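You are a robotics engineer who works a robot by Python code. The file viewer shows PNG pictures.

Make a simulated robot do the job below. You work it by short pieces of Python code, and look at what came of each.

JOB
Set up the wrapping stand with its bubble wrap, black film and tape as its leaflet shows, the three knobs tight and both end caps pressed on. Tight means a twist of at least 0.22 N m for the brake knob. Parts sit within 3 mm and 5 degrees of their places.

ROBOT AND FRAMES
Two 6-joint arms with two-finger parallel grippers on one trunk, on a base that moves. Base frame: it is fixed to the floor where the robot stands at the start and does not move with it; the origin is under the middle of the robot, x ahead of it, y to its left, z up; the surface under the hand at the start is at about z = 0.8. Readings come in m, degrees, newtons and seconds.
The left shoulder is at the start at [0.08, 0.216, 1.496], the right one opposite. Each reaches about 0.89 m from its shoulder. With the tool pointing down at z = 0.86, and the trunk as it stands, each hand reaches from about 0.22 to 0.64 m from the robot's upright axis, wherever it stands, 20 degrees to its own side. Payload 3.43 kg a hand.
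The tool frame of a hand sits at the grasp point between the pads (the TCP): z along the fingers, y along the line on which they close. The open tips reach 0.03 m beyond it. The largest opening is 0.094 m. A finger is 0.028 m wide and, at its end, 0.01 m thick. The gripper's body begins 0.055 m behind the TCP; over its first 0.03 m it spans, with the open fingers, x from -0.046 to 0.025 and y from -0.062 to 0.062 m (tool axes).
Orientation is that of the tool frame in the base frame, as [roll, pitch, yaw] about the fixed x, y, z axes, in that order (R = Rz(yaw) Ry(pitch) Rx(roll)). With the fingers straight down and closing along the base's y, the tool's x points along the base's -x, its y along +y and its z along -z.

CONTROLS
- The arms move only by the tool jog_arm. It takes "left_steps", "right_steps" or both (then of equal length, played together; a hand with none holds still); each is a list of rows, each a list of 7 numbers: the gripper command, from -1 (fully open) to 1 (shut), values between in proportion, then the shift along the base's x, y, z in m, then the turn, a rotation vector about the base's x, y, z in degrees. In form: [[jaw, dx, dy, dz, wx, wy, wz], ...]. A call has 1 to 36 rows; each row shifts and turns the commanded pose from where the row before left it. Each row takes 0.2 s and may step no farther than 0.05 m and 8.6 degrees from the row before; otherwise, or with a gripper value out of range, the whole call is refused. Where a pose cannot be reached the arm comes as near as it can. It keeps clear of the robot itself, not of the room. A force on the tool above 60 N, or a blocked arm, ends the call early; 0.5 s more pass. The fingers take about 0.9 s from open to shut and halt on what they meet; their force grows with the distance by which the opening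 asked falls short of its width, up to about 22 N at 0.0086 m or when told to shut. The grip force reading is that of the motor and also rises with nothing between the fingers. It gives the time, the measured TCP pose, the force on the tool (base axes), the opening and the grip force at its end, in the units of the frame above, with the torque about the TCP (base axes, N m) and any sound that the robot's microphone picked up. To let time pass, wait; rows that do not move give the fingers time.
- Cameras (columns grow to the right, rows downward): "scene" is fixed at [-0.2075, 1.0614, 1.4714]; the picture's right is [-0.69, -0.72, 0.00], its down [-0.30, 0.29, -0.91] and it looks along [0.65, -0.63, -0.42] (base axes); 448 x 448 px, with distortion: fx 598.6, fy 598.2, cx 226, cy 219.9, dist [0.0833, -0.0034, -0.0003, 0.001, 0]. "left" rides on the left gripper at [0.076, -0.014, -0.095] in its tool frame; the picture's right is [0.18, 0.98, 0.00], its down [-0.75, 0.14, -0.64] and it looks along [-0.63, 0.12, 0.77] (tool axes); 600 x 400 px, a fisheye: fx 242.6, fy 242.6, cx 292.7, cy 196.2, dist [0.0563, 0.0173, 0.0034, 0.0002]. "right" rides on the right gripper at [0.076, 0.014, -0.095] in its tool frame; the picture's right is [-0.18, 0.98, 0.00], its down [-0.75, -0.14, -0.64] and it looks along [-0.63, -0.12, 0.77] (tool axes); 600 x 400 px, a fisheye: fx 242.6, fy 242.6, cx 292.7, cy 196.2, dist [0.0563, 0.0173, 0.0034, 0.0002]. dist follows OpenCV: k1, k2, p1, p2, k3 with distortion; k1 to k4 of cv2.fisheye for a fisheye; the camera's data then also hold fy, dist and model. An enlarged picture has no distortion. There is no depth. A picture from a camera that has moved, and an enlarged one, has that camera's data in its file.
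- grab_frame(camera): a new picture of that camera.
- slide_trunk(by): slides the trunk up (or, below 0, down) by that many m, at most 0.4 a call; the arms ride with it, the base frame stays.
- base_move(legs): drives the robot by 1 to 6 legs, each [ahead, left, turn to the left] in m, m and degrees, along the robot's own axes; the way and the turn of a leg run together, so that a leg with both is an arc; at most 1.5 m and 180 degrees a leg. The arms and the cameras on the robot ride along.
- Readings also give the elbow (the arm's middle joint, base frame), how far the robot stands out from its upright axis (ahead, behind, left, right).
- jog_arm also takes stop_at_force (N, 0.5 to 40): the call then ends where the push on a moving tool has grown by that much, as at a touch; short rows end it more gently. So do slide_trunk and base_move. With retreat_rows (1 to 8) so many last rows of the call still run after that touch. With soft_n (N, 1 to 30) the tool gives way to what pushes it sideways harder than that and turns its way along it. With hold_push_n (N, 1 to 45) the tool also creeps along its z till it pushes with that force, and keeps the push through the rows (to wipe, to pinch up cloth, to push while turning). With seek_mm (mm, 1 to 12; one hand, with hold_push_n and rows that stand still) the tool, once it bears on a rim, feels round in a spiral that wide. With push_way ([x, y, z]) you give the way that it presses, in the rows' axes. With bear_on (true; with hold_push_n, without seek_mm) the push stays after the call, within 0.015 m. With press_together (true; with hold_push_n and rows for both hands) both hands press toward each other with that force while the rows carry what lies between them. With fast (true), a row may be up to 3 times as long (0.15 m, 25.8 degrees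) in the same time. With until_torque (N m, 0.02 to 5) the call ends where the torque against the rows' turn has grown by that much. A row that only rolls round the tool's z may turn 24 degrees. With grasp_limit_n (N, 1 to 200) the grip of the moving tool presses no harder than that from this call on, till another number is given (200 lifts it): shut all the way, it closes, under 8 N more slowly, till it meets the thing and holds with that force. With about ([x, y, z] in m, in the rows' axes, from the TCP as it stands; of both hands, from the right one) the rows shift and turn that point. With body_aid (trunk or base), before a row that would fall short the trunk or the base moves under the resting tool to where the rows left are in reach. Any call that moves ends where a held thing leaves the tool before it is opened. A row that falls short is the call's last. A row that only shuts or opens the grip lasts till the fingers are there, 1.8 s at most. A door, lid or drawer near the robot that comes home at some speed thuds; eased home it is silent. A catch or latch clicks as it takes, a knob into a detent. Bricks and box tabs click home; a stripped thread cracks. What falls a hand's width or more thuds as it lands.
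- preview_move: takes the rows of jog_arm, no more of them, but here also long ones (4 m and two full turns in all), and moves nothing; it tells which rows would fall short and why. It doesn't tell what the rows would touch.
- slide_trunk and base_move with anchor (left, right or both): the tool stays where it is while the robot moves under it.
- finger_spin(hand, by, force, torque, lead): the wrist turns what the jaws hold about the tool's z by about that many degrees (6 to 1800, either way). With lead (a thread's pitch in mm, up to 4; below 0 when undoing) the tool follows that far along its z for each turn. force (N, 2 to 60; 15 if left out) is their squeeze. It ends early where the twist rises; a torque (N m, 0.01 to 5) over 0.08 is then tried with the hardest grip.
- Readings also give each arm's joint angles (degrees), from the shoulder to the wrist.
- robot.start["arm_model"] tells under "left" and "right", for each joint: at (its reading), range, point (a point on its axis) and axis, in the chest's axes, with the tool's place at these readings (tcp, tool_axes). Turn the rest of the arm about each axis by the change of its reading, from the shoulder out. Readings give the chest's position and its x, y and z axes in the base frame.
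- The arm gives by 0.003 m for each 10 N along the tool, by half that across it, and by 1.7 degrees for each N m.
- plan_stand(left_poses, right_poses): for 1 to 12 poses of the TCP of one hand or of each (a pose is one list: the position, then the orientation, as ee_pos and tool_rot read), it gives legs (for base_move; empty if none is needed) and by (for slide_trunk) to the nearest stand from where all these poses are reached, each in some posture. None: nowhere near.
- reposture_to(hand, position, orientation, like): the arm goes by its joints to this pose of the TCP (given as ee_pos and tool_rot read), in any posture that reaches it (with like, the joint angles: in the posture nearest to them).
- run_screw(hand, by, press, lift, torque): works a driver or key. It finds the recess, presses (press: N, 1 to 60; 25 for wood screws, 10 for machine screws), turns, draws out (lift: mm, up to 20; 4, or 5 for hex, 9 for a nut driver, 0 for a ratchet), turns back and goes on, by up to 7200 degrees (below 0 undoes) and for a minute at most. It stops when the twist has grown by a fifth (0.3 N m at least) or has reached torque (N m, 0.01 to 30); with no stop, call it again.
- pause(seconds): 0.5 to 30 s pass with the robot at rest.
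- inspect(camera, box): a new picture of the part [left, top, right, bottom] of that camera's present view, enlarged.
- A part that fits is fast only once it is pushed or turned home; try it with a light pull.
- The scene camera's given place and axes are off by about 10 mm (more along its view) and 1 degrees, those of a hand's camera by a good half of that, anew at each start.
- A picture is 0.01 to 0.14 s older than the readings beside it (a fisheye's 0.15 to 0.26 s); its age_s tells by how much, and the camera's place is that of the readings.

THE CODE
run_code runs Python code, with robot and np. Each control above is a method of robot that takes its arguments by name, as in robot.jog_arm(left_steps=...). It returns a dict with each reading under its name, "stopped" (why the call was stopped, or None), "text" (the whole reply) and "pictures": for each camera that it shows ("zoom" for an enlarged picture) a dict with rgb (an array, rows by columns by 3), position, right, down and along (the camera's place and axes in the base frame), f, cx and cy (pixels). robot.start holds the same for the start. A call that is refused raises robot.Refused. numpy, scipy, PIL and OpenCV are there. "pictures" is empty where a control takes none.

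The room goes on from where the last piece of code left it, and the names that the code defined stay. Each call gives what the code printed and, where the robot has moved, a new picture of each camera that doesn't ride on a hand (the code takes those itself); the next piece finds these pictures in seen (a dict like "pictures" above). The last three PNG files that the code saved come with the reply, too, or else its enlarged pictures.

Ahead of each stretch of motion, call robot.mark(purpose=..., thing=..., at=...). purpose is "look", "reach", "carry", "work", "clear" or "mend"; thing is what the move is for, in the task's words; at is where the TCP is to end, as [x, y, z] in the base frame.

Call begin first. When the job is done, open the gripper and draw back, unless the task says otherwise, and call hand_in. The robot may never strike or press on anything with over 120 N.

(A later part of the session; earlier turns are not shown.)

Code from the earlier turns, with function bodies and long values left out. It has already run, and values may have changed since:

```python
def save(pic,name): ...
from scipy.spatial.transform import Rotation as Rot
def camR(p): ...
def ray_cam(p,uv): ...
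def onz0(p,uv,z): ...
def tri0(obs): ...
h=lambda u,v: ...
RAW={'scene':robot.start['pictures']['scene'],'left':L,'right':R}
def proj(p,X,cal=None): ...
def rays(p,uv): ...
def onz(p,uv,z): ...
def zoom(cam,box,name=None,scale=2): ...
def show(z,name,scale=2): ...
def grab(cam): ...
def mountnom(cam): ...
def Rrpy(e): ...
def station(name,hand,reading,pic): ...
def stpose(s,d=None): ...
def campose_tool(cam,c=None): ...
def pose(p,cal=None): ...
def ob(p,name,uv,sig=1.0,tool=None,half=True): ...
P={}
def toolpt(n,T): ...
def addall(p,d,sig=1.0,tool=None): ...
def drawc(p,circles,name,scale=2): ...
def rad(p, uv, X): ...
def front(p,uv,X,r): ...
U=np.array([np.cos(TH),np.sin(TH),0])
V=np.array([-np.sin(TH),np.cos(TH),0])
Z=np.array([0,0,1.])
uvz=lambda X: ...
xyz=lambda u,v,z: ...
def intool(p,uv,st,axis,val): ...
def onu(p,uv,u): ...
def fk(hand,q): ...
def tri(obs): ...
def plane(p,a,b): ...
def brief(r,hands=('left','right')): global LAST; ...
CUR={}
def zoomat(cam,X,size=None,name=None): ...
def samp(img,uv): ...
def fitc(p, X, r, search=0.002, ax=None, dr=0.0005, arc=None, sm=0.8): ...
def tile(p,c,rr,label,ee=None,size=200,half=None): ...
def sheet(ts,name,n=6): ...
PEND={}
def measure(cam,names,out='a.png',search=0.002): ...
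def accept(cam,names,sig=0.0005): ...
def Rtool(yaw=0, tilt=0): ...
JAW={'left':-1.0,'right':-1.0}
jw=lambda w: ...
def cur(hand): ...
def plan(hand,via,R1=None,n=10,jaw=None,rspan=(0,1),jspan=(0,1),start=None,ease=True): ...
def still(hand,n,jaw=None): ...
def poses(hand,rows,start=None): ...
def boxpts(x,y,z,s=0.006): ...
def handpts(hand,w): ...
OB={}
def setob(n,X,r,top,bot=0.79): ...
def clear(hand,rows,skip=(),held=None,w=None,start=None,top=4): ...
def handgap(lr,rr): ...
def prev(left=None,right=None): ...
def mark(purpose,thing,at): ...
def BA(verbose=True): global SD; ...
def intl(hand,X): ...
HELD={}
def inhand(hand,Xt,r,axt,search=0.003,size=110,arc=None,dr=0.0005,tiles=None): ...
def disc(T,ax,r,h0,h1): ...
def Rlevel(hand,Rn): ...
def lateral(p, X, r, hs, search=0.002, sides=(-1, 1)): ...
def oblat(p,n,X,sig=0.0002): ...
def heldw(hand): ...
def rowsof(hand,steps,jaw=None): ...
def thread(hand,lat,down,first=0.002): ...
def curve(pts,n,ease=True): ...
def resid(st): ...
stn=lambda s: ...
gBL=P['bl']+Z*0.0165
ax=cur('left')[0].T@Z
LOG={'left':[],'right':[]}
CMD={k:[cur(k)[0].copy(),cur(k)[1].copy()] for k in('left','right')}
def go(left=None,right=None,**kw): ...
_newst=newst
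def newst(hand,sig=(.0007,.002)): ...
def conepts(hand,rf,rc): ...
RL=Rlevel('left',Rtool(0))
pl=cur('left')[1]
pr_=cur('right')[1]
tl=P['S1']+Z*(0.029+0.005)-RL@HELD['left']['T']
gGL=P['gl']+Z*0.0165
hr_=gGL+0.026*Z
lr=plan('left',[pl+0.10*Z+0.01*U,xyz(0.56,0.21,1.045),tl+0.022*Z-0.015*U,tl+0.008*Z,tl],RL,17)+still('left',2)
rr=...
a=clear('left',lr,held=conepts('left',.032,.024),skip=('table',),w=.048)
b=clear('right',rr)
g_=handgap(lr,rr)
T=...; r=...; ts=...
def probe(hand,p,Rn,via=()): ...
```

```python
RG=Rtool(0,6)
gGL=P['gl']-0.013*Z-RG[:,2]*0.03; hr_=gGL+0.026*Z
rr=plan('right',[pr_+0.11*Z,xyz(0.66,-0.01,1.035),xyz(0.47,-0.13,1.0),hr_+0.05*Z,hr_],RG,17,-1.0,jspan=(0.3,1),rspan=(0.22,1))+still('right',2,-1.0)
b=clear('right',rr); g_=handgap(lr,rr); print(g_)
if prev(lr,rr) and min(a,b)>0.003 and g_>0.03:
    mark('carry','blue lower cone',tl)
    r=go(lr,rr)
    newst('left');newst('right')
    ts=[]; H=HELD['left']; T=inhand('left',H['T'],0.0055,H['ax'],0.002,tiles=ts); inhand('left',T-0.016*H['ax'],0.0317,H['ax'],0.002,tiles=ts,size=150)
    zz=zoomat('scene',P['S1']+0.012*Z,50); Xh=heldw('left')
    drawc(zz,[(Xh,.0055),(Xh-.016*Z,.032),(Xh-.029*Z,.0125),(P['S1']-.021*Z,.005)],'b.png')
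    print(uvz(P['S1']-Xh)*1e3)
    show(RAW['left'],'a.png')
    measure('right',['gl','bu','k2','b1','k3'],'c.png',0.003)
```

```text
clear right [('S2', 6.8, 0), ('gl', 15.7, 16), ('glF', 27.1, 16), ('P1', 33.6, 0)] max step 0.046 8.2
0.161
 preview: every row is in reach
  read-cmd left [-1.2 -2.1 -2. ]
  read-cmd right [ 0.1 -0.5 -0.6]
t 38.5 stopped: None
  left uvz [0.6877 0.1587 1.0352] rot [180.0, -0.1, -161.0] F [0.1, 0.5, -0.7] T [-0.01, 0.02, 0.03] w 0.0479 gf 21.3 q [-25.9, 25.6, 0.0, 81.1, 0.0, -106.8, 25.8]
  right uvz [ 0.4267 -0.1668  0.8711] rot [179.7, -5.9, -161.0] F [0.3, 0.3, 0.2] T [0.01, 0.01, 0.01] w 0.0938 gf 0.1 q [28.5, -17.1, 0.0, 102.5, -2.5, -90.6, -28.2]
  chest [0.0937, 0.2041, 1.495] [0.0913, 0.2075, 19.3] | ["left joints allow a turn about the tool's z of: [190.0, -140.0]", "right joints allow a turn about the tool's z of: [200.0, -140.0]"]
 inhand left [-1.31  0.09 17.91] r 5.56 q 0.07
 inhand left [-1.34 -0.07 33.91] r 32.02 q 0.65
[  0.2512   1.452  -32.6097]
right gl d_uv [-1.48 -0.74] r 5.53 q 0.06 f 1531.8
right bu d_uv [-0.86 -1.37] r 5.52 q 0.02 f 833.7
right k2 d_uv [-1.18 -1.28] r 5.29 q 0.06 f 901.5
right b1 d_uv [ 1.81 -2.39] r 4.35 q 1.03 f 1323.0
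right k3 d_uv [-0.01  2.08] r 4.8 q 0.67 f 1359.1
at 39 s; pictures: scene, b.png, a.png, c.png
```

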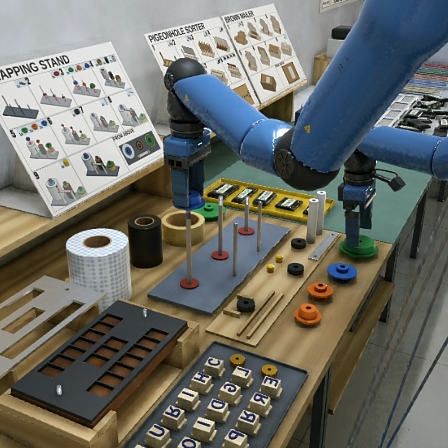

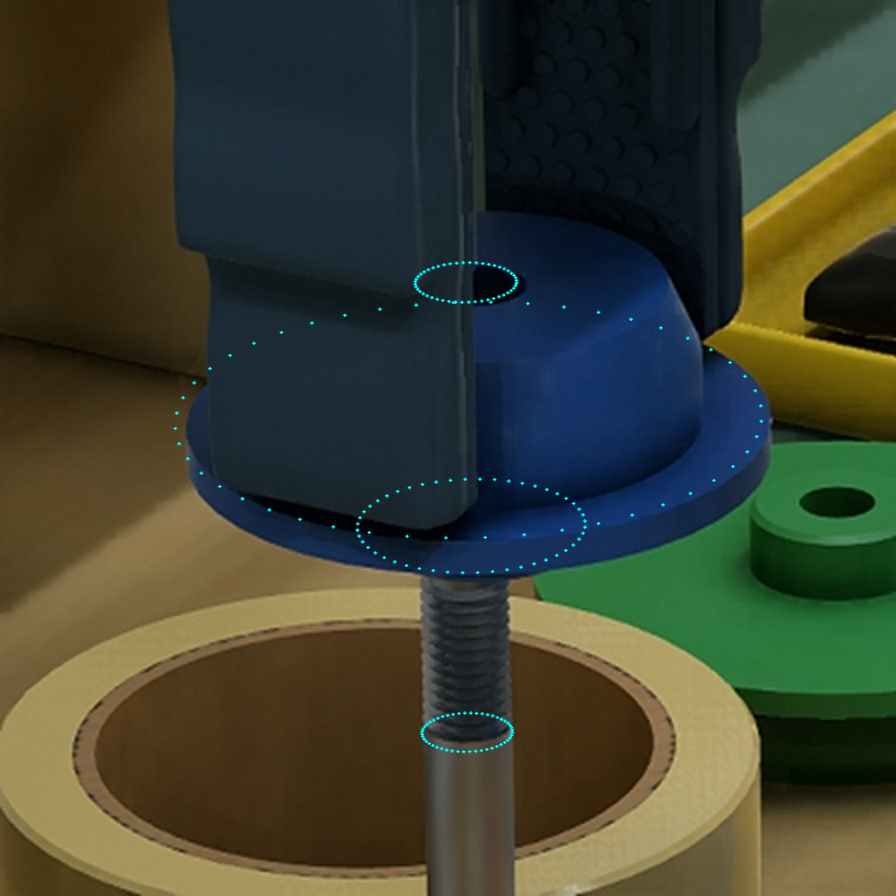

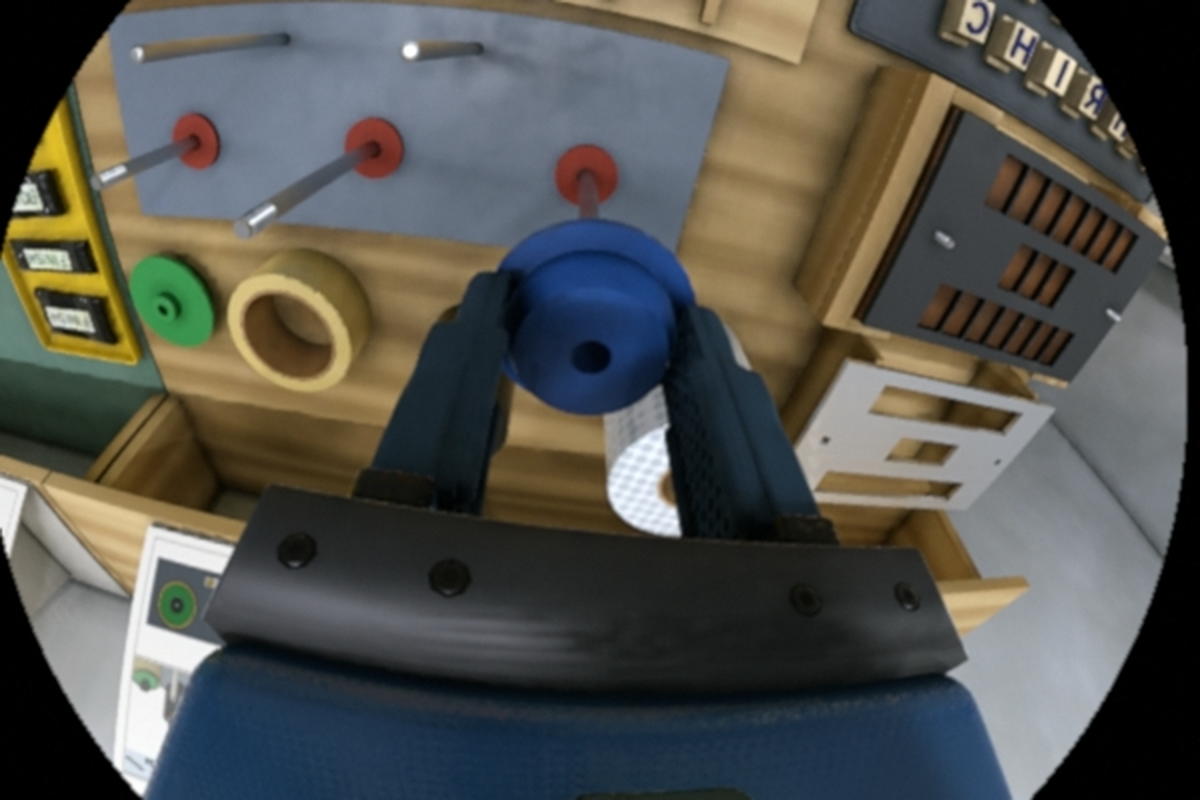

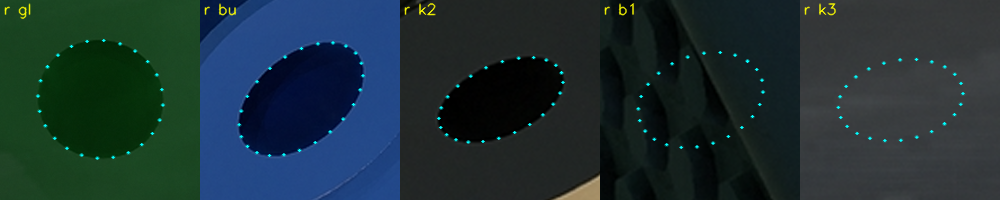

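```python
accept('right',['gl','bu','k2'],0.0006)
measure('left',['S2','S3','P1','P2','gu','tape'],'a.png',0.003)
def align(hand,n,rpart,hs,rn=.005,hsn=(-.05,-.025),handz=None,sides=(-1,1),size=50):
    # offset (spindle minus held axis) from scene outline edges, hand camera outline and the fitted station
    Xh=heldw(hand); S=P[n]; A=[];b=[]
    zz=zoomat('scene',S+0.005*Z,size)
    o1,r1,e=lateral(zz,Xh,rpart,hs,0.003,sides); o2,r2,_=lateral(zz,S,rn,np.linspace(*hsn,12),0.0015)
    d0=(S-Xh)*[1,1,0]; ds=d0@e+o2-o1
    print(' scene: part',round(o1*1e3,2),'r',round(r1*1e3,2),'spindle',round(o2*1e3,2),'r',round(r2*1e3,2),'-> lateral',round(ds*1e3,2),'along',uvz(e)[:2].round(2))
    A.append(e[:2]/.0002); b.append(ds/.0002)
    if handz is not None:
        Q=S*[1,1,0]+Z*np.mean(handz); z=zoomat(hand,Q,70); o3,r3,e3=lateral(z,Q,rn,np.linspace(*handz,12)-Q[2],0.0025)
        print(' hand: spindle',round(o3*1e3,2),'r',round(r3*1e3,2),'-> lateral',round((d0@e3+o3)*1e3,2),'along',uvz(e3)[:2].round(2))
        A.append(e3[:2]/.0003); b.append((d0@e3+o3)/.0003)
    A+=[np.array([1,0])/.0006,np.array([0,1])/.0006]; b+=list(d0[:2]/.0006)
    d=np.r_[np.linalg.lstsq(np.array(A),np.array(b),rcond=None)[0],0]
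    print(' model',(uvz(S-Xh)*1e3).round(2),'fused',(uvz(d)[:2]*1e3).round(2)); return d
d=align('left','S1',.032,np.linspace(-.0195,-.0165,6),handz=(.84,.87))
```

```text
left S2 d_uv [ 1.45 -1.03] r 3.99 q 0.07 f 876.7
left S3 d_uv [ 1.1  -1.01] r 4.68 q 0.43 f 328.0
left P1 d_uv [ 0.9  -0.68] r 2.45 q 0.37 f 968.2
left P2 d_uv [-0.14  1.87] r 1.24 q 0.18 f 375.9
left gu d_uv [ 2.16 -2.65] r 5.3 q 0.08 f 762.6
left tape d_uv [ 1.83 -1.52] r 37.83 q 0.09 f 1102.2
 scene: part 1.21 r 31.96 spindle 0.06 r 4.94 -> lateral -2.11 along [-0.86 -0.51]
 hand: spindle 0.71 r 4.91 -> lateral -0.65 along [ 0.23 -0.97]
 model [  0.25   1.45 -32.61] fused [1.54 1.25]
at 39 s; pictures: a.png
```

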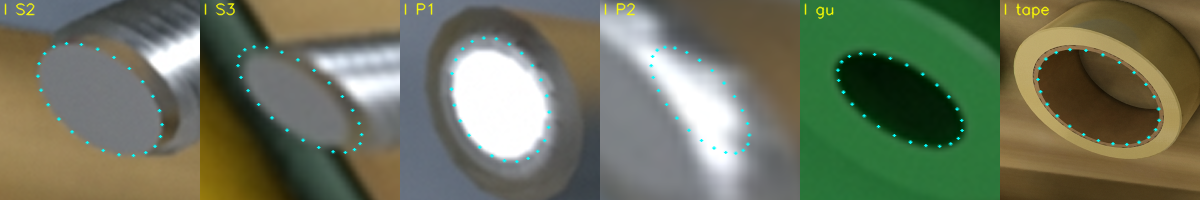

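```python
accept('left',['S2','gu','tape'],0.0007); accept('left',['P1'],0.0012); BA(False)
print(uvz(P['S1']-heldw('left'))*1e3)
gGL=P['gl']-0.013*Z-RG[:,2]*0.03
lr=rowsof('left',[d*0.7,d*0.3-0.0008*Z,-.0015*Z,-.002*Z,-.0025*Z,-.003*Z,-.0035*Z]); rr=plan('right',[gGL],RG,len(lr))
clear('right',rr)
mark('work','blue lower cone',cur('left')[1]-0.013*Z)
r=go(lr,rr,stop_at_force=6)
newst('left'); ts=[]; H=HELD['left']; T=inhand('left',H['T'],0.0055,H['ax'],0.002,tiles=ts); sheet(ts,'a.png')
```

```text
[  1.0047   1.2106 -31.9343]
 clear right [('glF', 2.8, 6), ('gl', 8.8, 2), ('table', 14.4, 6), ('buF', 44.2, 6)] max step 0.006 0.1
  read-cmd left [ 0.1  0.2 -1.4]
  read-cmd right [ 0.1 -1.   0.1]
t 40.3 stopped: None
  left uvz [0.6906 0.1623 1.0225] rot [180.0, -0.2, -161.0] F [-0.6, 0.1, -0.5] T [-0.02, 0.02, -0.01] w 0.0479 gf 22.2 q [-25.6, 25.4, 0.0, 79.1, 0.0, -104.7, 25.5]
  right uvz [ 0.4256 -0.1679  0.8462] rot [-179.9, -5.6, -161.1] F [-0.6, -0.7, -1.0] T [0.01, -0.03, 0.01] w 0.0938 gf 0.2 q [28.6, -16.5, 0.0, 97.4, -2.8, -85.8, -28.2]
  chest [0.0937, 0.2042, 1.495] [0.0914, 0.2075, 19.3] | ["left joints allow a turn about the tool's z of: [190.0, -140.0]", "right joints allow a turn about the tool's z of: [200.0, -140.0]"]
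 inhand left [-1.32  0.11 17.91] r 5.58 q 0.09
at 40 s; pictures: scene, a.png
```

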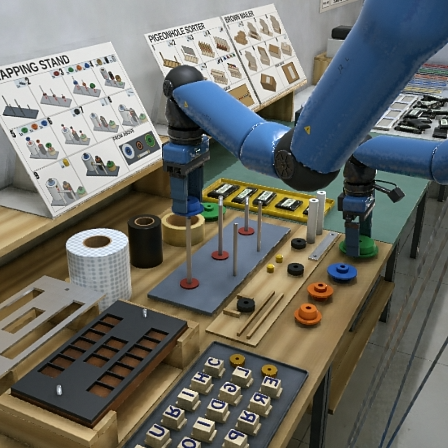

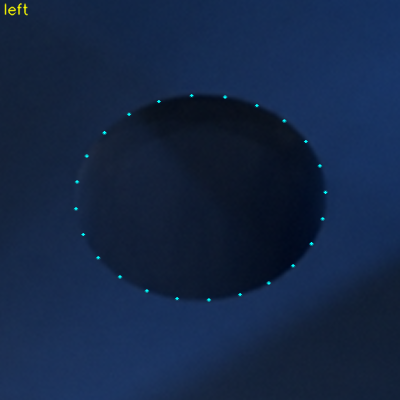

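```python
pl=cur('left')[1]; tl=pl*[1,1,0]+Z*(P['S1'][2]-0.050)
lr=plan('left',[tl],None,8); rr=still('right',8,1.0)
clear('left',lr,w=.048)
mark('carry','blue lower cone',tl)
r=go(lr,rr)
if r['stopped'] is None and np.linalg.norm(r['left_ft_force'])<6:
    mark('clear','blue lower cone',tl)
    r=go(still('left',2,jw(0.064)),None)
newst('right'); ts=[]
ax=cur('right')[0].T@Z
T=inhand('right',intl('right',P['gl']),0.0055,ax,0.003,tiles=ts); inhand('right',T,0.0348,ax,0.002,tiles=ts,size=190)
HELD['right']=dict(T=T,ax=ax); sheet(ts,'a.png')
zoomat('scene',P['S1b']+0.03*Z,75,'b.png')
```

```text
clear left [('S1', 4.9, 7), ('P1', 62.5, 6), ('bub', 83.3, 7), ('S2', 88.8, 7)] max step 0.017 0.0
  read-cmd left [-0.5 -1.5 -1.4]
  read-cmd right [ 0.1 -0.   0.5]
t 42.1 stopped: None
  left uvz [0.69   0.1606 0.935 ] rot [180.0, -0.2, -161.0] F [-0.2, 0.2, -0.8] T [-0.02, 0.02, -0.04] w 0.0479 gf 22.1 q [-25.6, 25.4, 0.0, 63.4, 0.1, -89.0, 25.5]
  right uvz [ 0.4255 -0.1669  0.8466] rot [-179.8, -6.0, -161.0] F [-0.5, -1.0, 1.2] T [-0.02, 0.0, 0.01] w 0.0743 gf 21.9 q [28.5, -16.4, 0.0, 97.4, -3.1, -86.1, -28.0]
  chest [0.0936, 0.2042, 1.495] [0.0914, 0.2074, 19.3] | ["left joints allow a turn about the tool's z of: [190.0, -140.0]", "right joints allow a turn about the tool's z of: [200.0, -140.0]"]
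  read-cmd left [-0.4 -1.5 -1.6]
t 43.0 stopped: None
  left uvz [0.6901 0.1606 0.9348] rot [180.0, -0.1, -161.0] F [0.5, -0.1, 0.2] T [0.02, 0.0, 0.0] w 0.064 gf 0.1 q [-25.6, 25.5, 0.0, 63.3, 0.1, -88.9, 25.5]
  chest [0.0935, 0.2042, 1.495] [0.0914, 0.2075, 19.3] | ["left joints allow a turn about the tool's z of: [190.0, -140.0]"]
 inhand right [ 1.   -0.02 18.12] r 5.56 q 0.06
 inhand right [ 1.06 -0.04 18.13] r 33.88 q 0.18
at 43 s; pictures: scene, a.png, b.png
```

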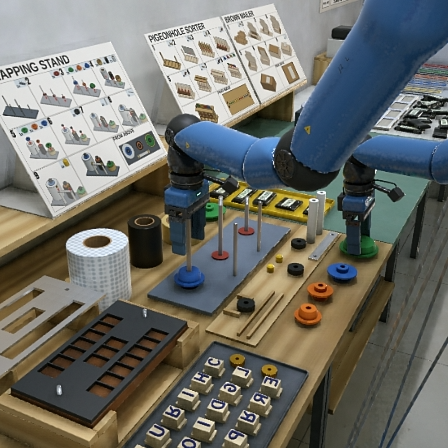

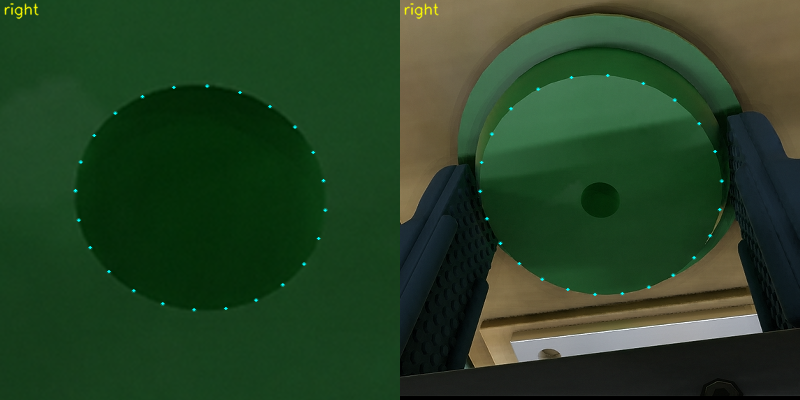

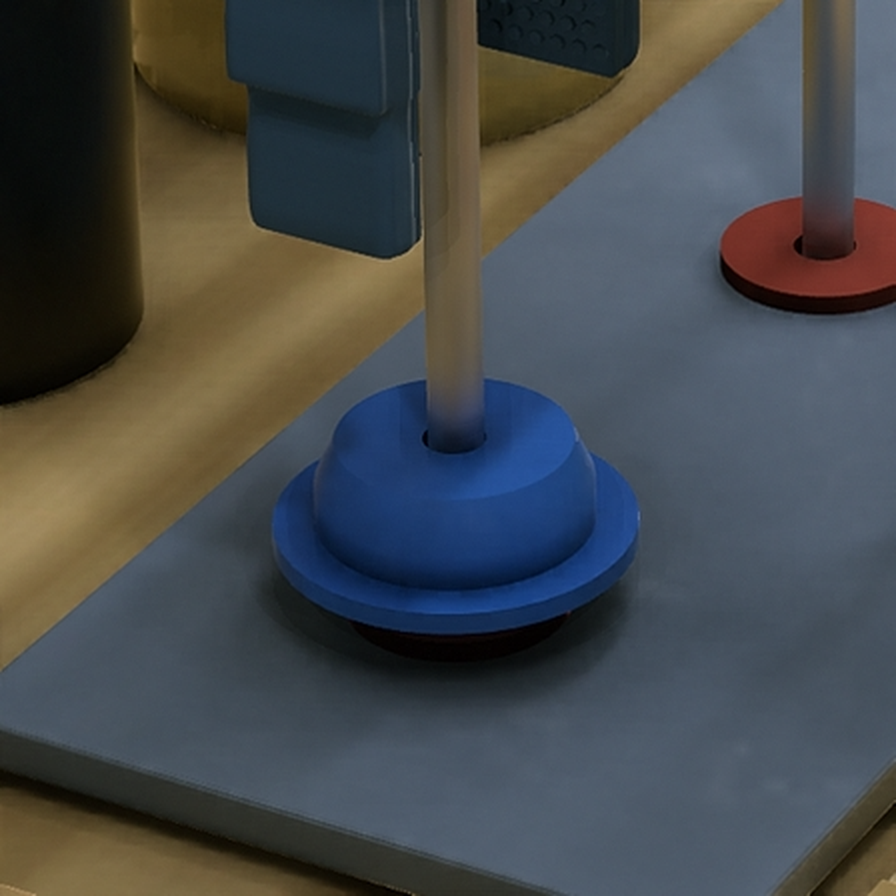

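```python
for n in('gl','glF'): OB.pop(n)
setob('C1',P['S1'],.032,.845)
RR=Rlevel('right',RG); pl=cur('left')[1]; pr_=cur('right')[1]
tr=P['S3']+Z*(0.029+0.006)-RR@HELD['right']['T']
RO=Rtool(0,-8); gOL=P['ol']-0.0125*Z-RO[:,2]*0.03; hl=gOL+0.026*Z
rr=plan('right',[pr_+0.145*Z+0.012*U,xyz(0.54,-0.135,1.005),tr+0.03*Z-0.02*U,tr+0.008*Z,tr],RR,16)+still('right',2)
lr=plan('left',[pl+0.10*Z,xyz(0.64,0.165,1.05),xyz(0.47,0.16,1.0),hl+0.05*Z,hl],RO,16,jw(0.056),rspan=(0.25,1),jspan=(0.4,1))+still('left',2,jw(0.056))
a=clear('right',rr,held=conepts('right',.045,.038),skip=('table',),w=.075); b=clear('left',lr); g_=handgap(lr,rr); print(g_)
if prev(lr,rr) and min(a,b)>0.003 and g_>0.03:
    mark('carry','green lower cone',tr)
    r=go(lr,rr)
    newst('left');newst('right')
    ts=[]; H=HELD['right']; T=inhand('right',H['T'],0.0055,H['ax'],0.002,tiles=ts); inhand('right',T,0.0339,H['ax'],0.002,tiles=ts,size=190)
    zz=zoomat('scene',P['S3']+0.012*Z,60); Xh=heldw('right')
    drawc(zz,[(Xh,.0055),(Xh-.016*Z,.045),(Xh-.029*Z,.0125),(P['S3']-.021*Z,.005)],'b.png')
    show(RAW['right'],'a.png')
    measure('left',['ol','ou','y2','k1','k2'],'c.png',0.003)
    d=align('right','S3',.045,np.linspace(-.0195,-.0165,6),size=60)
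```

```text
clear right [('S3', 5.8, 15), ('board', 16.3, 0), ('r1', 32.8, 5), ('P2', 37.7, 11)] max step 0.038 0.0
 clear left [('S1', 7.0, 0), ('ol', 16.4, 15), ('olF', 27.5, 15), ('ouF', 34.4, 15)] max step 0.043 0.8
0.188
 preview: every row is in reach
  read-cmd left [-0.6 -1.  -2.1]
  read-cmd right [-0.4 -0.5  1.1]
t 47.1 stopped: None
  left uvz [0.4283 0.1515 0.8717] rot [180.0, 7.7, -160.8] F [0.0, 0.7, -0.3] T [0.01, 0.03, 0.02] w 0.0561 gf 0.1 q [-53.9, -10.9, 0.0, 97.2, -6.3, -81.8, 54.7]
  right uvz [ 0.693  -0.117   0.9619] rot [-179.8, -6.0, -161.0] F [-0.1, 0.2, -0.9] T [-0.02, -0.04, -0.02] w 0.0743 gf 21.9 q [7.7, 21.0, 0.0, 74.8, -1.1, -101.7, -7.8]
  chest [0.0937, 0.2042, 1.495] [0.0914, 0.2075, 19.3] | ["left joints allow a turn about the tool's z of: [220.0, -110.0]", "right joints allow a turn about the tool's z of: [180.0, -160.0]"]
 inhand right [ 0.98 -0.03 18.12] r 5.56 q 0.04
 inhand right [ 1.04 -0.04 18.13] r 33.88 q 0.22
left ol d_uv [1.09 0.64] r 5.53 q 0.1 f 1537.4
left ou d_uv [0.88 0.81] r 5.5 q 0.07 f 1113.1
left y2 d_uv [1.28 0.42] r 3.26 q 0.07 f 885.4
left k1 d_uv [1.32 0.5 ] r 5.26 q 0.09 f 1526.1
left k2 d_uv [0.47 0.97] r 5.23 q 0.08 f 1016.6
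 scene: part -1.2 r 45.08 spindle -0.06 r 5.06 -> lateral 0.01 along [-0.91 -0.42]
 model [  0.96   0.63 -34.87] fused [0.02 0.2 ]
at 47 s; pictures: scene, b.png, a.png, c.png
```

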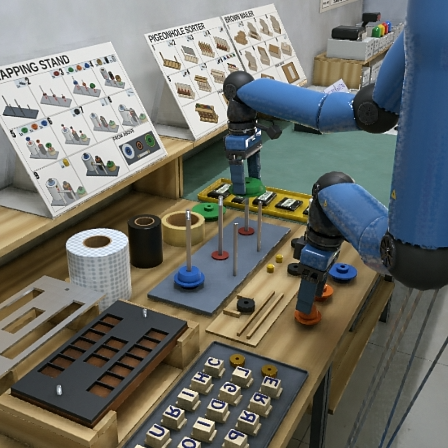

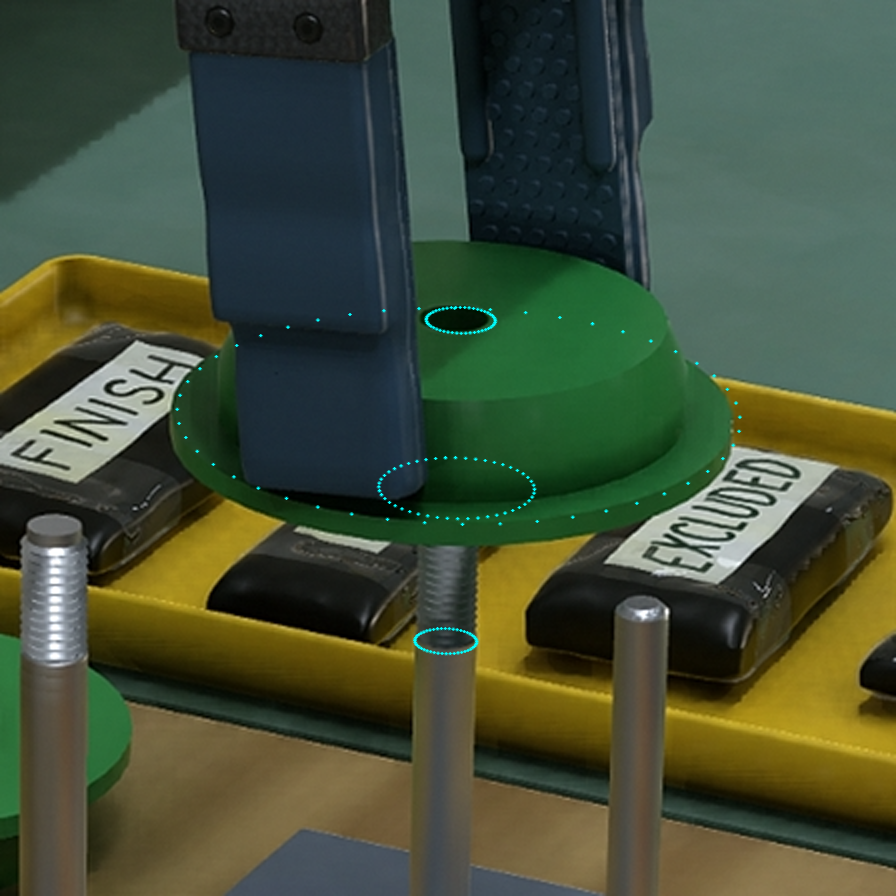

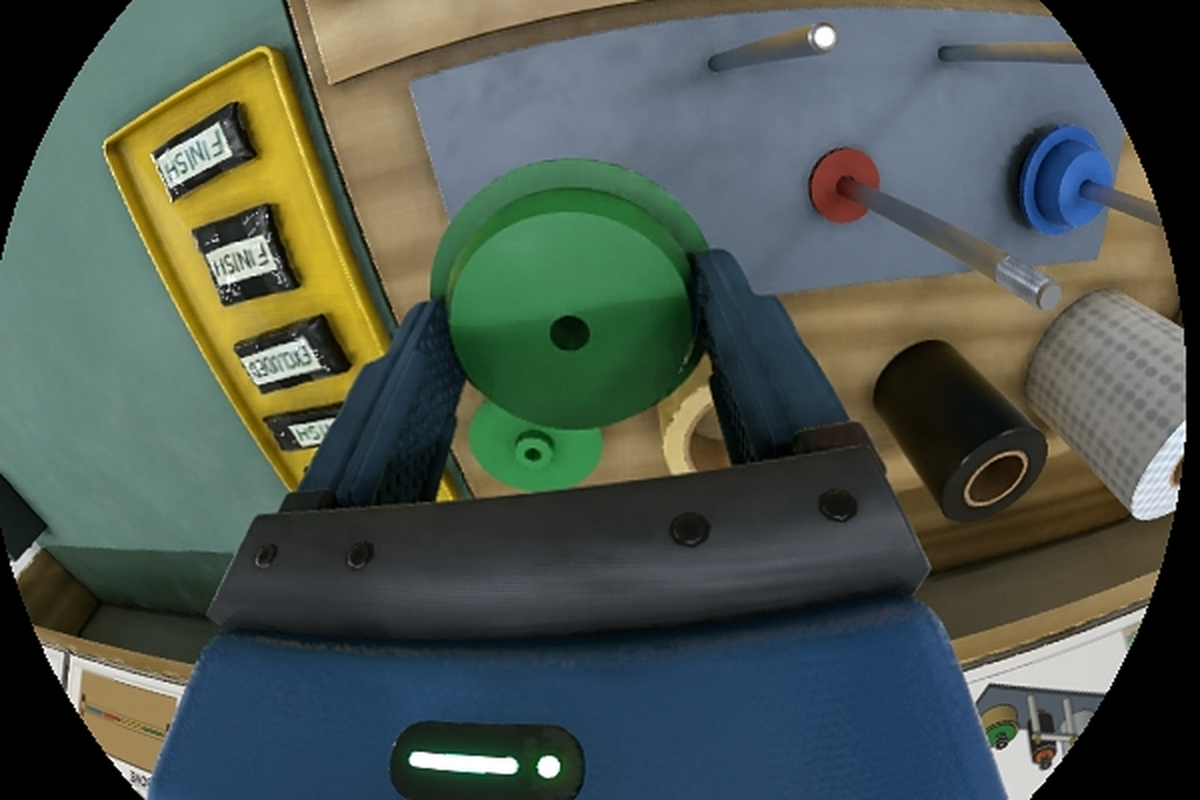

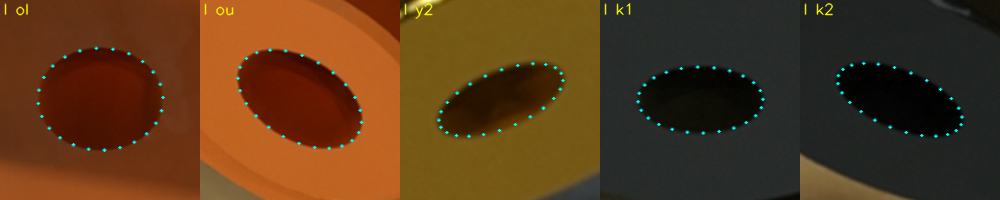

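```python
accept('left',['ol','ou','y2','k1','k2'],0.0006)
measure('right',['S2','P2','gu','blk'],'a.png',0.0025)
```

```text
right S2 d_uv [-1.31 -0.97] r 3.94 q 0.1 f 650.1
right P2 d_uv [-2.02  0.23] r 2.54 q 0.84 f 893.0
right gu d_uv [-1.34 -0.75] r 5.5 q 0.04 f 1541.2
right blk d_uv [-1.5 -1.2] r 18.86 q 0.04 f 787.2
at 47 s; pictures: a.png
```

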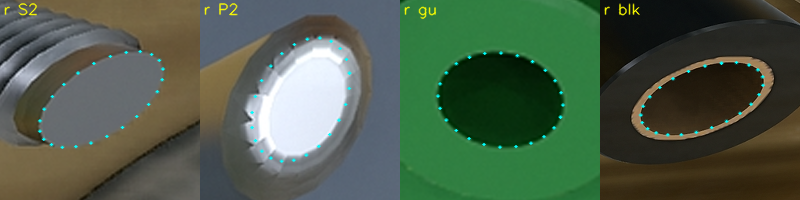

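```python
accept('right',['S2','gu','blk'],0.0007); z,uv=PEND.pop(('right','P2'))
BA(False); d=align('right','S3',.045,np.linspace(-.0195,-.0165,6),size=60)
gOL=P['ol']-0.0125*Z-RO[:,2]*0.03
rr=rowsof('right',[d-0.002*Z,-.002*Z,-.002*Z,-.0025*Z,-.003*Z,-.0035*Z]); lr=plan('left',[gOL],RO,len(rr))
clear('left',lr); z0=heldw('right')[2]
mark('work','green lower cone',cur('right')[1]-0.015*Z)
r=go(lr,rr,stop_at_force=6)
if r['stopped'] is None and np.linalg.norm(r['right_ft_force'])<4 and np.linalg.norm(r['left_ft_force'])<4:
    d_=z0-0.015-(0.845+0.002); pr_=cur('right')[1]; print(d_)
    rr=plan('right',[pr_-d_*Z],None,8); lr=still('left',8,1.0)
    clear('right',rr,w=.075)
    mark('carry','green lower cone',pr_-d_*Z)
    r=go(lr,rr)
    if r['stopped'] is None and np.linalg.norm(r['right_ft_force'])<6:
        mark('clear','green lower cone',pr_-d_*Z)
        r=go(None,still('right',2,jw(0.088)))
    newst('left'); ts=[]
    ax=cur('left')[0].T@Z
    T=inhand('left',intl('left',P['ol']),0.0055,ax,0.003,tiles=ts); inhand('left',T-0.016*ax,0.0258,ax,0.002,tiles=ts,size=150)
    HELD['left']=dict(T=T,ax=ax); sheet(ts,'a.png')
zoomat('scene',P['S3b']+0.03*Z,75,'b.png')
```

```text
scene: part -0.02 r 45.04 spindle -0.03 r 5.06 -> lateral -0.0 along [-0.91 -0.42]
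 model [ -0.02   0.06 -35.03] fused [-0.02  0.06]
 clear left [('olF', 3.5, 5), ('ol', 10.0, 3), ('table', 14.7, 5), ('ouF', 25.2, 5)] max step 0.006 0.1
  read-cmd left [-0.7 -1.7 -2. ]
  read-cmd right [ 1.3 -1.3  0.2]
t 48.7 stopped: None
  left uvz [0.4285 0.1507 0.8464] rot [179.6, 8.1, -160.8] F [-0.1, -0.3, 0.0] T [-0.01, 0.05, 0.05] w 0.0561 gf 0.0 q [-54.1, -10.0, 0.0, 91.8, -6.9, -77.4, 55.5]
  right uvz [ 0.6946 -0.1178  0.946 ] rot [-179.8, -6.0, -161.0] F [0.7, 0.1, -1.0] T [0.0, -0.02, -0.02] w 0.0743 gf 21.9 q [7.8, 21.2, 0.0, 71.8, -1.1, -98.9, -7.8]
  chest [0.0939, 0.2042, 1.495] [0.0914, 0.2075, 19.3] | ["left joints allow a turn about the tool's z of: [220.0, -110.0]", "right joints allow a turn about the tool's z of: [180.0, -160.0]"]
0.08170836452336305
 clear right [('S3', 10.9, 7), ('plate', 20.8, 7), ('table', 32.8, 7), ('P2', 38.9, 7)] max step 0.015 0.0
  read-cmd left [ 0.4 -0.2 -1.7]
  read-cmd right [ 0.1 -0.1 -0.2]
t 50.6 stopped: None
  left uvz [0.4295 0.1521 0.8467] rot [179.9, 8.0, -161.2] F [-0.2, 0.3, 0.8] T [-0.02, -0.03, 0.0] w 0.0355 gf 22.5 q [-54.0, -9.9, 0.0, 91.8, -6.8, -77.2, 55.0]
  right uvz [ 0.6934 -0.1166  0.8639] rot [-179.8, -5.9, -161.0] F [1.7, 1.4, -0.4] T [0.0, -0.03, -0.01] w 0.0743 gf 21.7 q [7.8, 24.6, 0.0, 51.3, -1.1, -81.7, -7.5]
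  chest [0.0938, 0.2046, 1.495] [0.0914, 0.2075, 19.3] | ["left joints allow a turn about the tool's z of: [220.0, -110.0]", "right joints allow a turn about the tool's z of: [180.0, -160.0]"]
  read-cmd right [-1.2 -0.6 -0.6]
t 51.6 stopped: None
  right uvz [ 0.6921 -0.1171  0.8635] rot [-179.8, -5.9, -161.0] F [0.1, -0.3, 0.7] T [0.02, 0.01, -0.01] w 0.0884 gf 0.0 q [7.7, 24.5, 0.0, 51.4, -1.1, -81.8, -7.4]
  chest [0.0936, 0.2042, 1.495] [0.0913, 0.2074, 19.3] | ["right joints allow a turn about the tool's z of: [180.0, -160.0]"]
 inhand left [-1.04 -0.06 18.11] r 5.52 q 0.1
 inhand left [ 3.18 -0.74 33.67] r 25.88 q 0.85
at 52 s; pictures: scene, a.png, b.png
```

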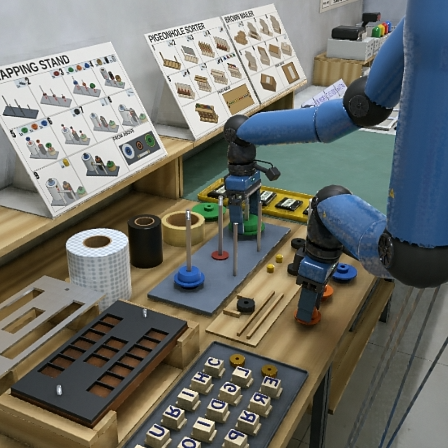

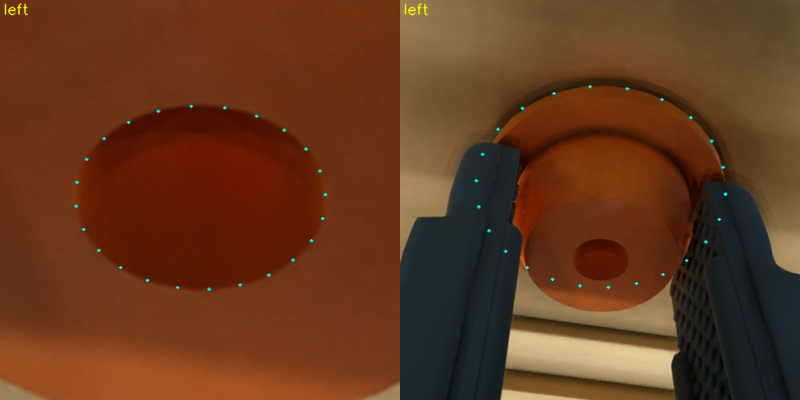

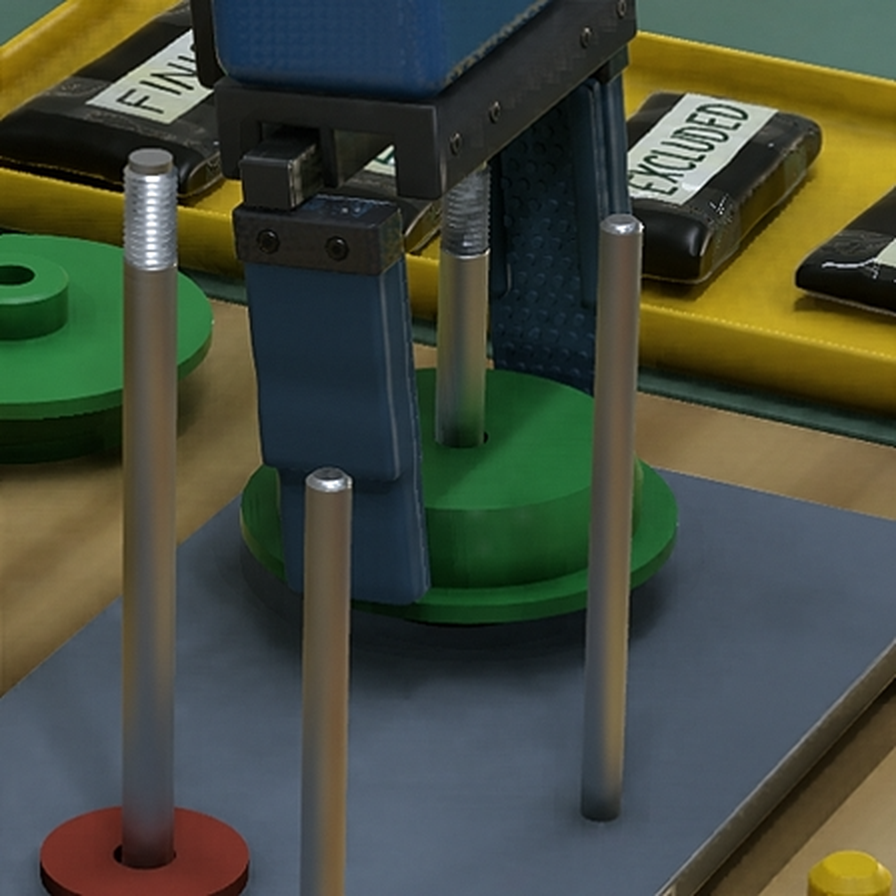

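```python
for n in('ol','olF'): OB.pop(n)
setob('C3',P['S3'],.045,.845)
RL=Rlevel('left',RO); pl=cur('left')[1]; pr_=cur('right')[1]
tl=P['S2']+Z*(0.029+0.006)-RL@HELD['left']['T']
RT=Rtool(0,-12)
wr=xyz(0.775,-0.165,1.0)
lr=plan('left',[pl+0.14*Z+0.01*U,xyz(0.55,0.10,1.035),tl+0.025*Z-0.02*U+0.012*V,tl+0.008*Z,tl],RL,16)+still('left',2)
rr=plan('right',[pr_+0.11*Z,xyz(0.72,-0.15,1.0),wr],RT,11,jw(0.04),rspan=(0.4,1),jspan=(0.55,1))+still('right',7,jw(0.04))
a=clear('left',lr,held=conepts('left',.026,.018),skip=('table',),w=.036); b=clear('right',rr,skip=('C3',)); g_=handgap(lr,rr); print(g_)
if prev(lr,rr) and min(a,b)>0.003 and g_>0.03:
    mark('carry','orange lower cone',tl)
    r=go(lr,rr)
    newst('left');newst('right')
    ts=[]; H=HELD['left']; T=inhand('left',H['T'],0.0055,H['ax'],0.002,tiles=ts)
    zz=zoomat('scene',P['S2']+0.012*Z,45); Xh=heldw('left')
    drawc(zz,[(Xh,.0055),(Xh-.016*Z,.0258),(Xh-.029*Z,.0125),(P['S2']-.021*Z,.005)],'b.png')
    measure('left',['S1','S3','gu','tape','blk','bub'],'a.png',0.003)
    measure('right',['gu','tape','blk','S2'],'c.png',0.003)
    d=align('left','S2',.0258,np.linspace(-.0195,-.0165,6),handz=(.83,.86))
```

```text
clear left [('S2', 6.2, 15), ('board', 24.2, 0), ('ouF', 35.6, 0), ('rails', 40.0, 0)] max step 0.04 0.0
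 clear right [('S3', 12.1, 0), ('plate', 22.5, 0), ('table', 34.5, 0), ('P2', 39.1, 0)] max step 0.029 3.2
0.082
 preview: every row is in reach
  read-cmd left [ 0.3 -0.9 -0.4]
  read-cmd right [-1.2 -0.2  1.3]
t 55.5 stopped: None
  left uvz [0.6861 0.0213 1.0144] rot [179.9, 8.0, -161.2] F [0.2, -1.0, -0.5] T [-0.04, 0.0, -0.04] w 0.0355 gf 22.2 q [-40.4, 34.3, 0.0, 62.5, -5.4, -90.7, 39.8]
  right uvz [ 0.775  -0.1646  1.0019] rot [-179.8, 12.0, -161.0] F [0.4, -0.3, 1.1] T [0.02, 0.0, -0.03] w 0.0403 gf 0.1 q [12.7, 25.8, 0.0, 73.9, 2.4, -88.0, -12.5]
  chest [0.0938, 0.2041, 1.495] [0.0914, 0.2075, 19.3] | ["left joints allow a turn about the tool's z of: [210.0, -130.0]", "right joints allow a turn about the tool's z of: [180.0, -160.0]"]
 inhand left [-1.08 -0.05 18.12] r 5.51 q 0.12
left S1 d_uv [-0.15 -1.72] r 3.99 q 0.11 f 964.5
left S3 d_uv [-0.28  1.53] r 4.44 q 0.51 f 898.9
left gu d_uv [-0.04 -0.07] r 5.37 q 0.1 f 1084.9
left tape d_uv [-0.52 -0.71] r 37.56 q 0.21 f 1473.6
left blk d_uv [-0.98 -0.88] r 19.06 q 0.62 f 1531.8
left bub d_uv [-1.31 -2.56] r 25.9 q 0.82 f 1084.0
right gu d_uv [ 0.53 -1.12] r 5.53 q 0.03 f 1389.5
right tape d_uv [ 0.44 -1.99] r 37.77 q 0.07 f 1130.3
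right blk d_uv [ 1.42 -1.52] r 20.22 q 0.13 f 299.3
 scene: part 0.52 r 25.96 spindle 0.06 r 5.0 -> lateral -1.13 along [-0.89 -0.46]
 hand: spindle 0.57 r 4.92 -> lateral 0.82 along [ 0.17 -0.98]
 model [  0.82  -0.11 -35.3 ] fused [ 1.43 -0.43]
at 55 s; pictures: scene, b.png, a.png, c.png
```

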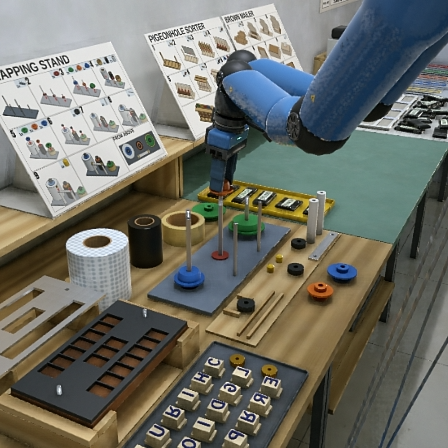

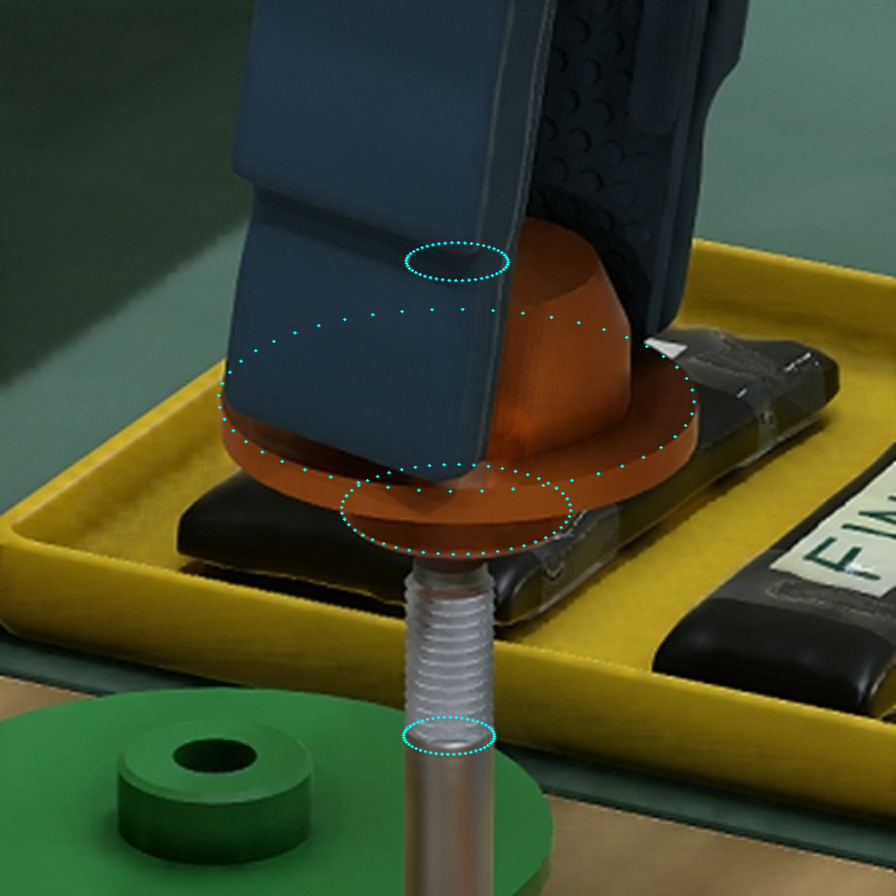

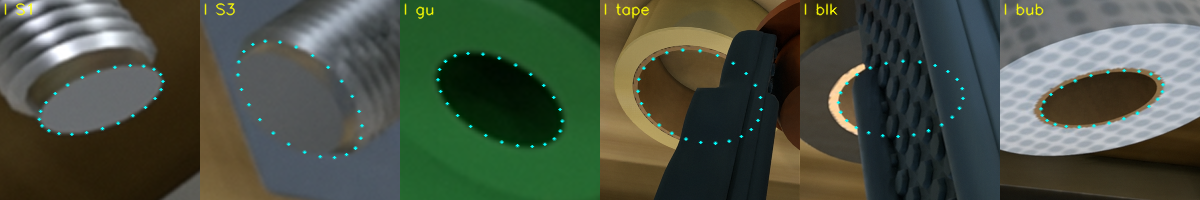

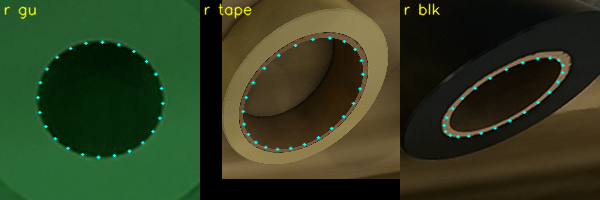

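```python
accept('left',['S1','gu'],0.0007); accept('right',['gu','tape'],0.0007); BA(False)
d=align('left','S2',.0258,np.linspace(-.0195,-.0165,6),handz=(.83,.86))
lr=rowsof('left',[d*0.7-0.001*Z,d*0.3-0.002*Z,-.002*Z,-.002*Z,-.0025*Z,-.003*Z,-.0035*Z])
z0=cur('left')[1][2]
mark('work','orange lower cone',cur('left')[1]-0.016*Z)
r=go(lr,None,stop_at_force=6)
if r['stopped'] is None and np.linalg.norm(r['left_ft_force'])<4:
    pl=cur('left')[1]; d_=z0-0.016-(P['S2'][2]-0.049)
    lr=plan('left',[pl-d_*Z],None,8)
    a=clear('left',lr,w=.036)
    if prev(lr) and a>0.002:
        mark('carry','orange lower cone',pl-d_*Z)
        r=go(lr)
        if r['stopped'] is None and np.linalg.norm(r['left_ft_force'])<6:
            mark('clear','orange lower cone',pl-d_*Z)
            r=go(still('left',2,jw(0.054)))
zoom('scene',[160,205,280,305],'b.png')
for n in('blk','tape','bub','gu'): print(n,uvz(P[n]),(SD[n]*1e3).round(1))
```

```text
scene: part 0.37 r 25.95 spindle 0.06 r 5.0 -> lateral -1.12 along [-0.89 -0.46]
 hand: spindle 0.0 r 4.95 -> lateral 0.78 along [ 0.17 -0.99]
 model [  1.22  -0.58 -35.97] fused [ 1.49 -0.51]
  read-cmd left [-0.3 -1.7 -0.6]
t 57.2 stopped: None
  left uvz [0.687  0.0199 0.9982] rot [179.9, 8.0, -161.2] F [-0.6, 0.0, -0.2] T [0.02, 0.02, -0.02] w 0.0355 gf 22.0 q [-40.3, 34.8, 0.0, 58.5, -5.4, -87.3, 40.1]
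  chest [0.0938, 0.2041, 1.495] [0.0914, 0.2075, 19.3] | ["left joints allow a turn about the tool's z of: [210.0, -130.0]"]
 clear left [('S2', 6.2, 7), ('P2', 37.4, 7), ('P1', 38.8, 7), ('plate', 67.7, 7)] max step 0.016 0.0
 preview: every row is in reach
  read-cmd left [ 0.3 -0.4 -1.1]
t 59.2 stopped: None
  left uvz [0.6877 0.0213 0.911 ] rot [179.9, 7.9, -161.2] F [-0.5, -0.2, -0.7] T [-0.03, 0.04, 0.0] w 0.0355 gf 21.6 q [-40.3, 40.6, 0.0, 32.2, -5.8, -66.8, 42.1]
  chest [0.0938, 0.2041, 1.495] [0.0914, 0.2075, 19.3] | ["left joints allow a turn about the tool's z of: [210.0, -130.0]"]
  read-cmd left [ 0.6 -0.5 -1.4]
t 60.1 stopped: None
  left uvz [0.688  0.0212 0.9107] rot [179.9, 7.9, -161.2] F [-0.4, -0.1, 0.2] T [-0.02, 0.02, 0.02] w 0.0534 gf 0.0 q [-40.3, 40.8, 0.0, 31.7, -5.8, -66.5, 42.1]
  chest [0.0938, 0.2041, 1.495] [0.0914, 0.2075, 19.3] | ["left joints allow a turn about the tool's z of: [210.0, -130.0]"]
blk [0.8403 0.0983 0.8993] [0.5 0.5 0.7]
tape [ 0.8261 -0.042   0.8474] [0.6 0.5 0.8]
bub [0.8387 0.263  0.9248] [2.6 1.6 1.7]
gu [ 0.8283 -0.1776  0.8292] [0.6 0.5 0.6]
at 60 s; pictures: scene, b.png
```

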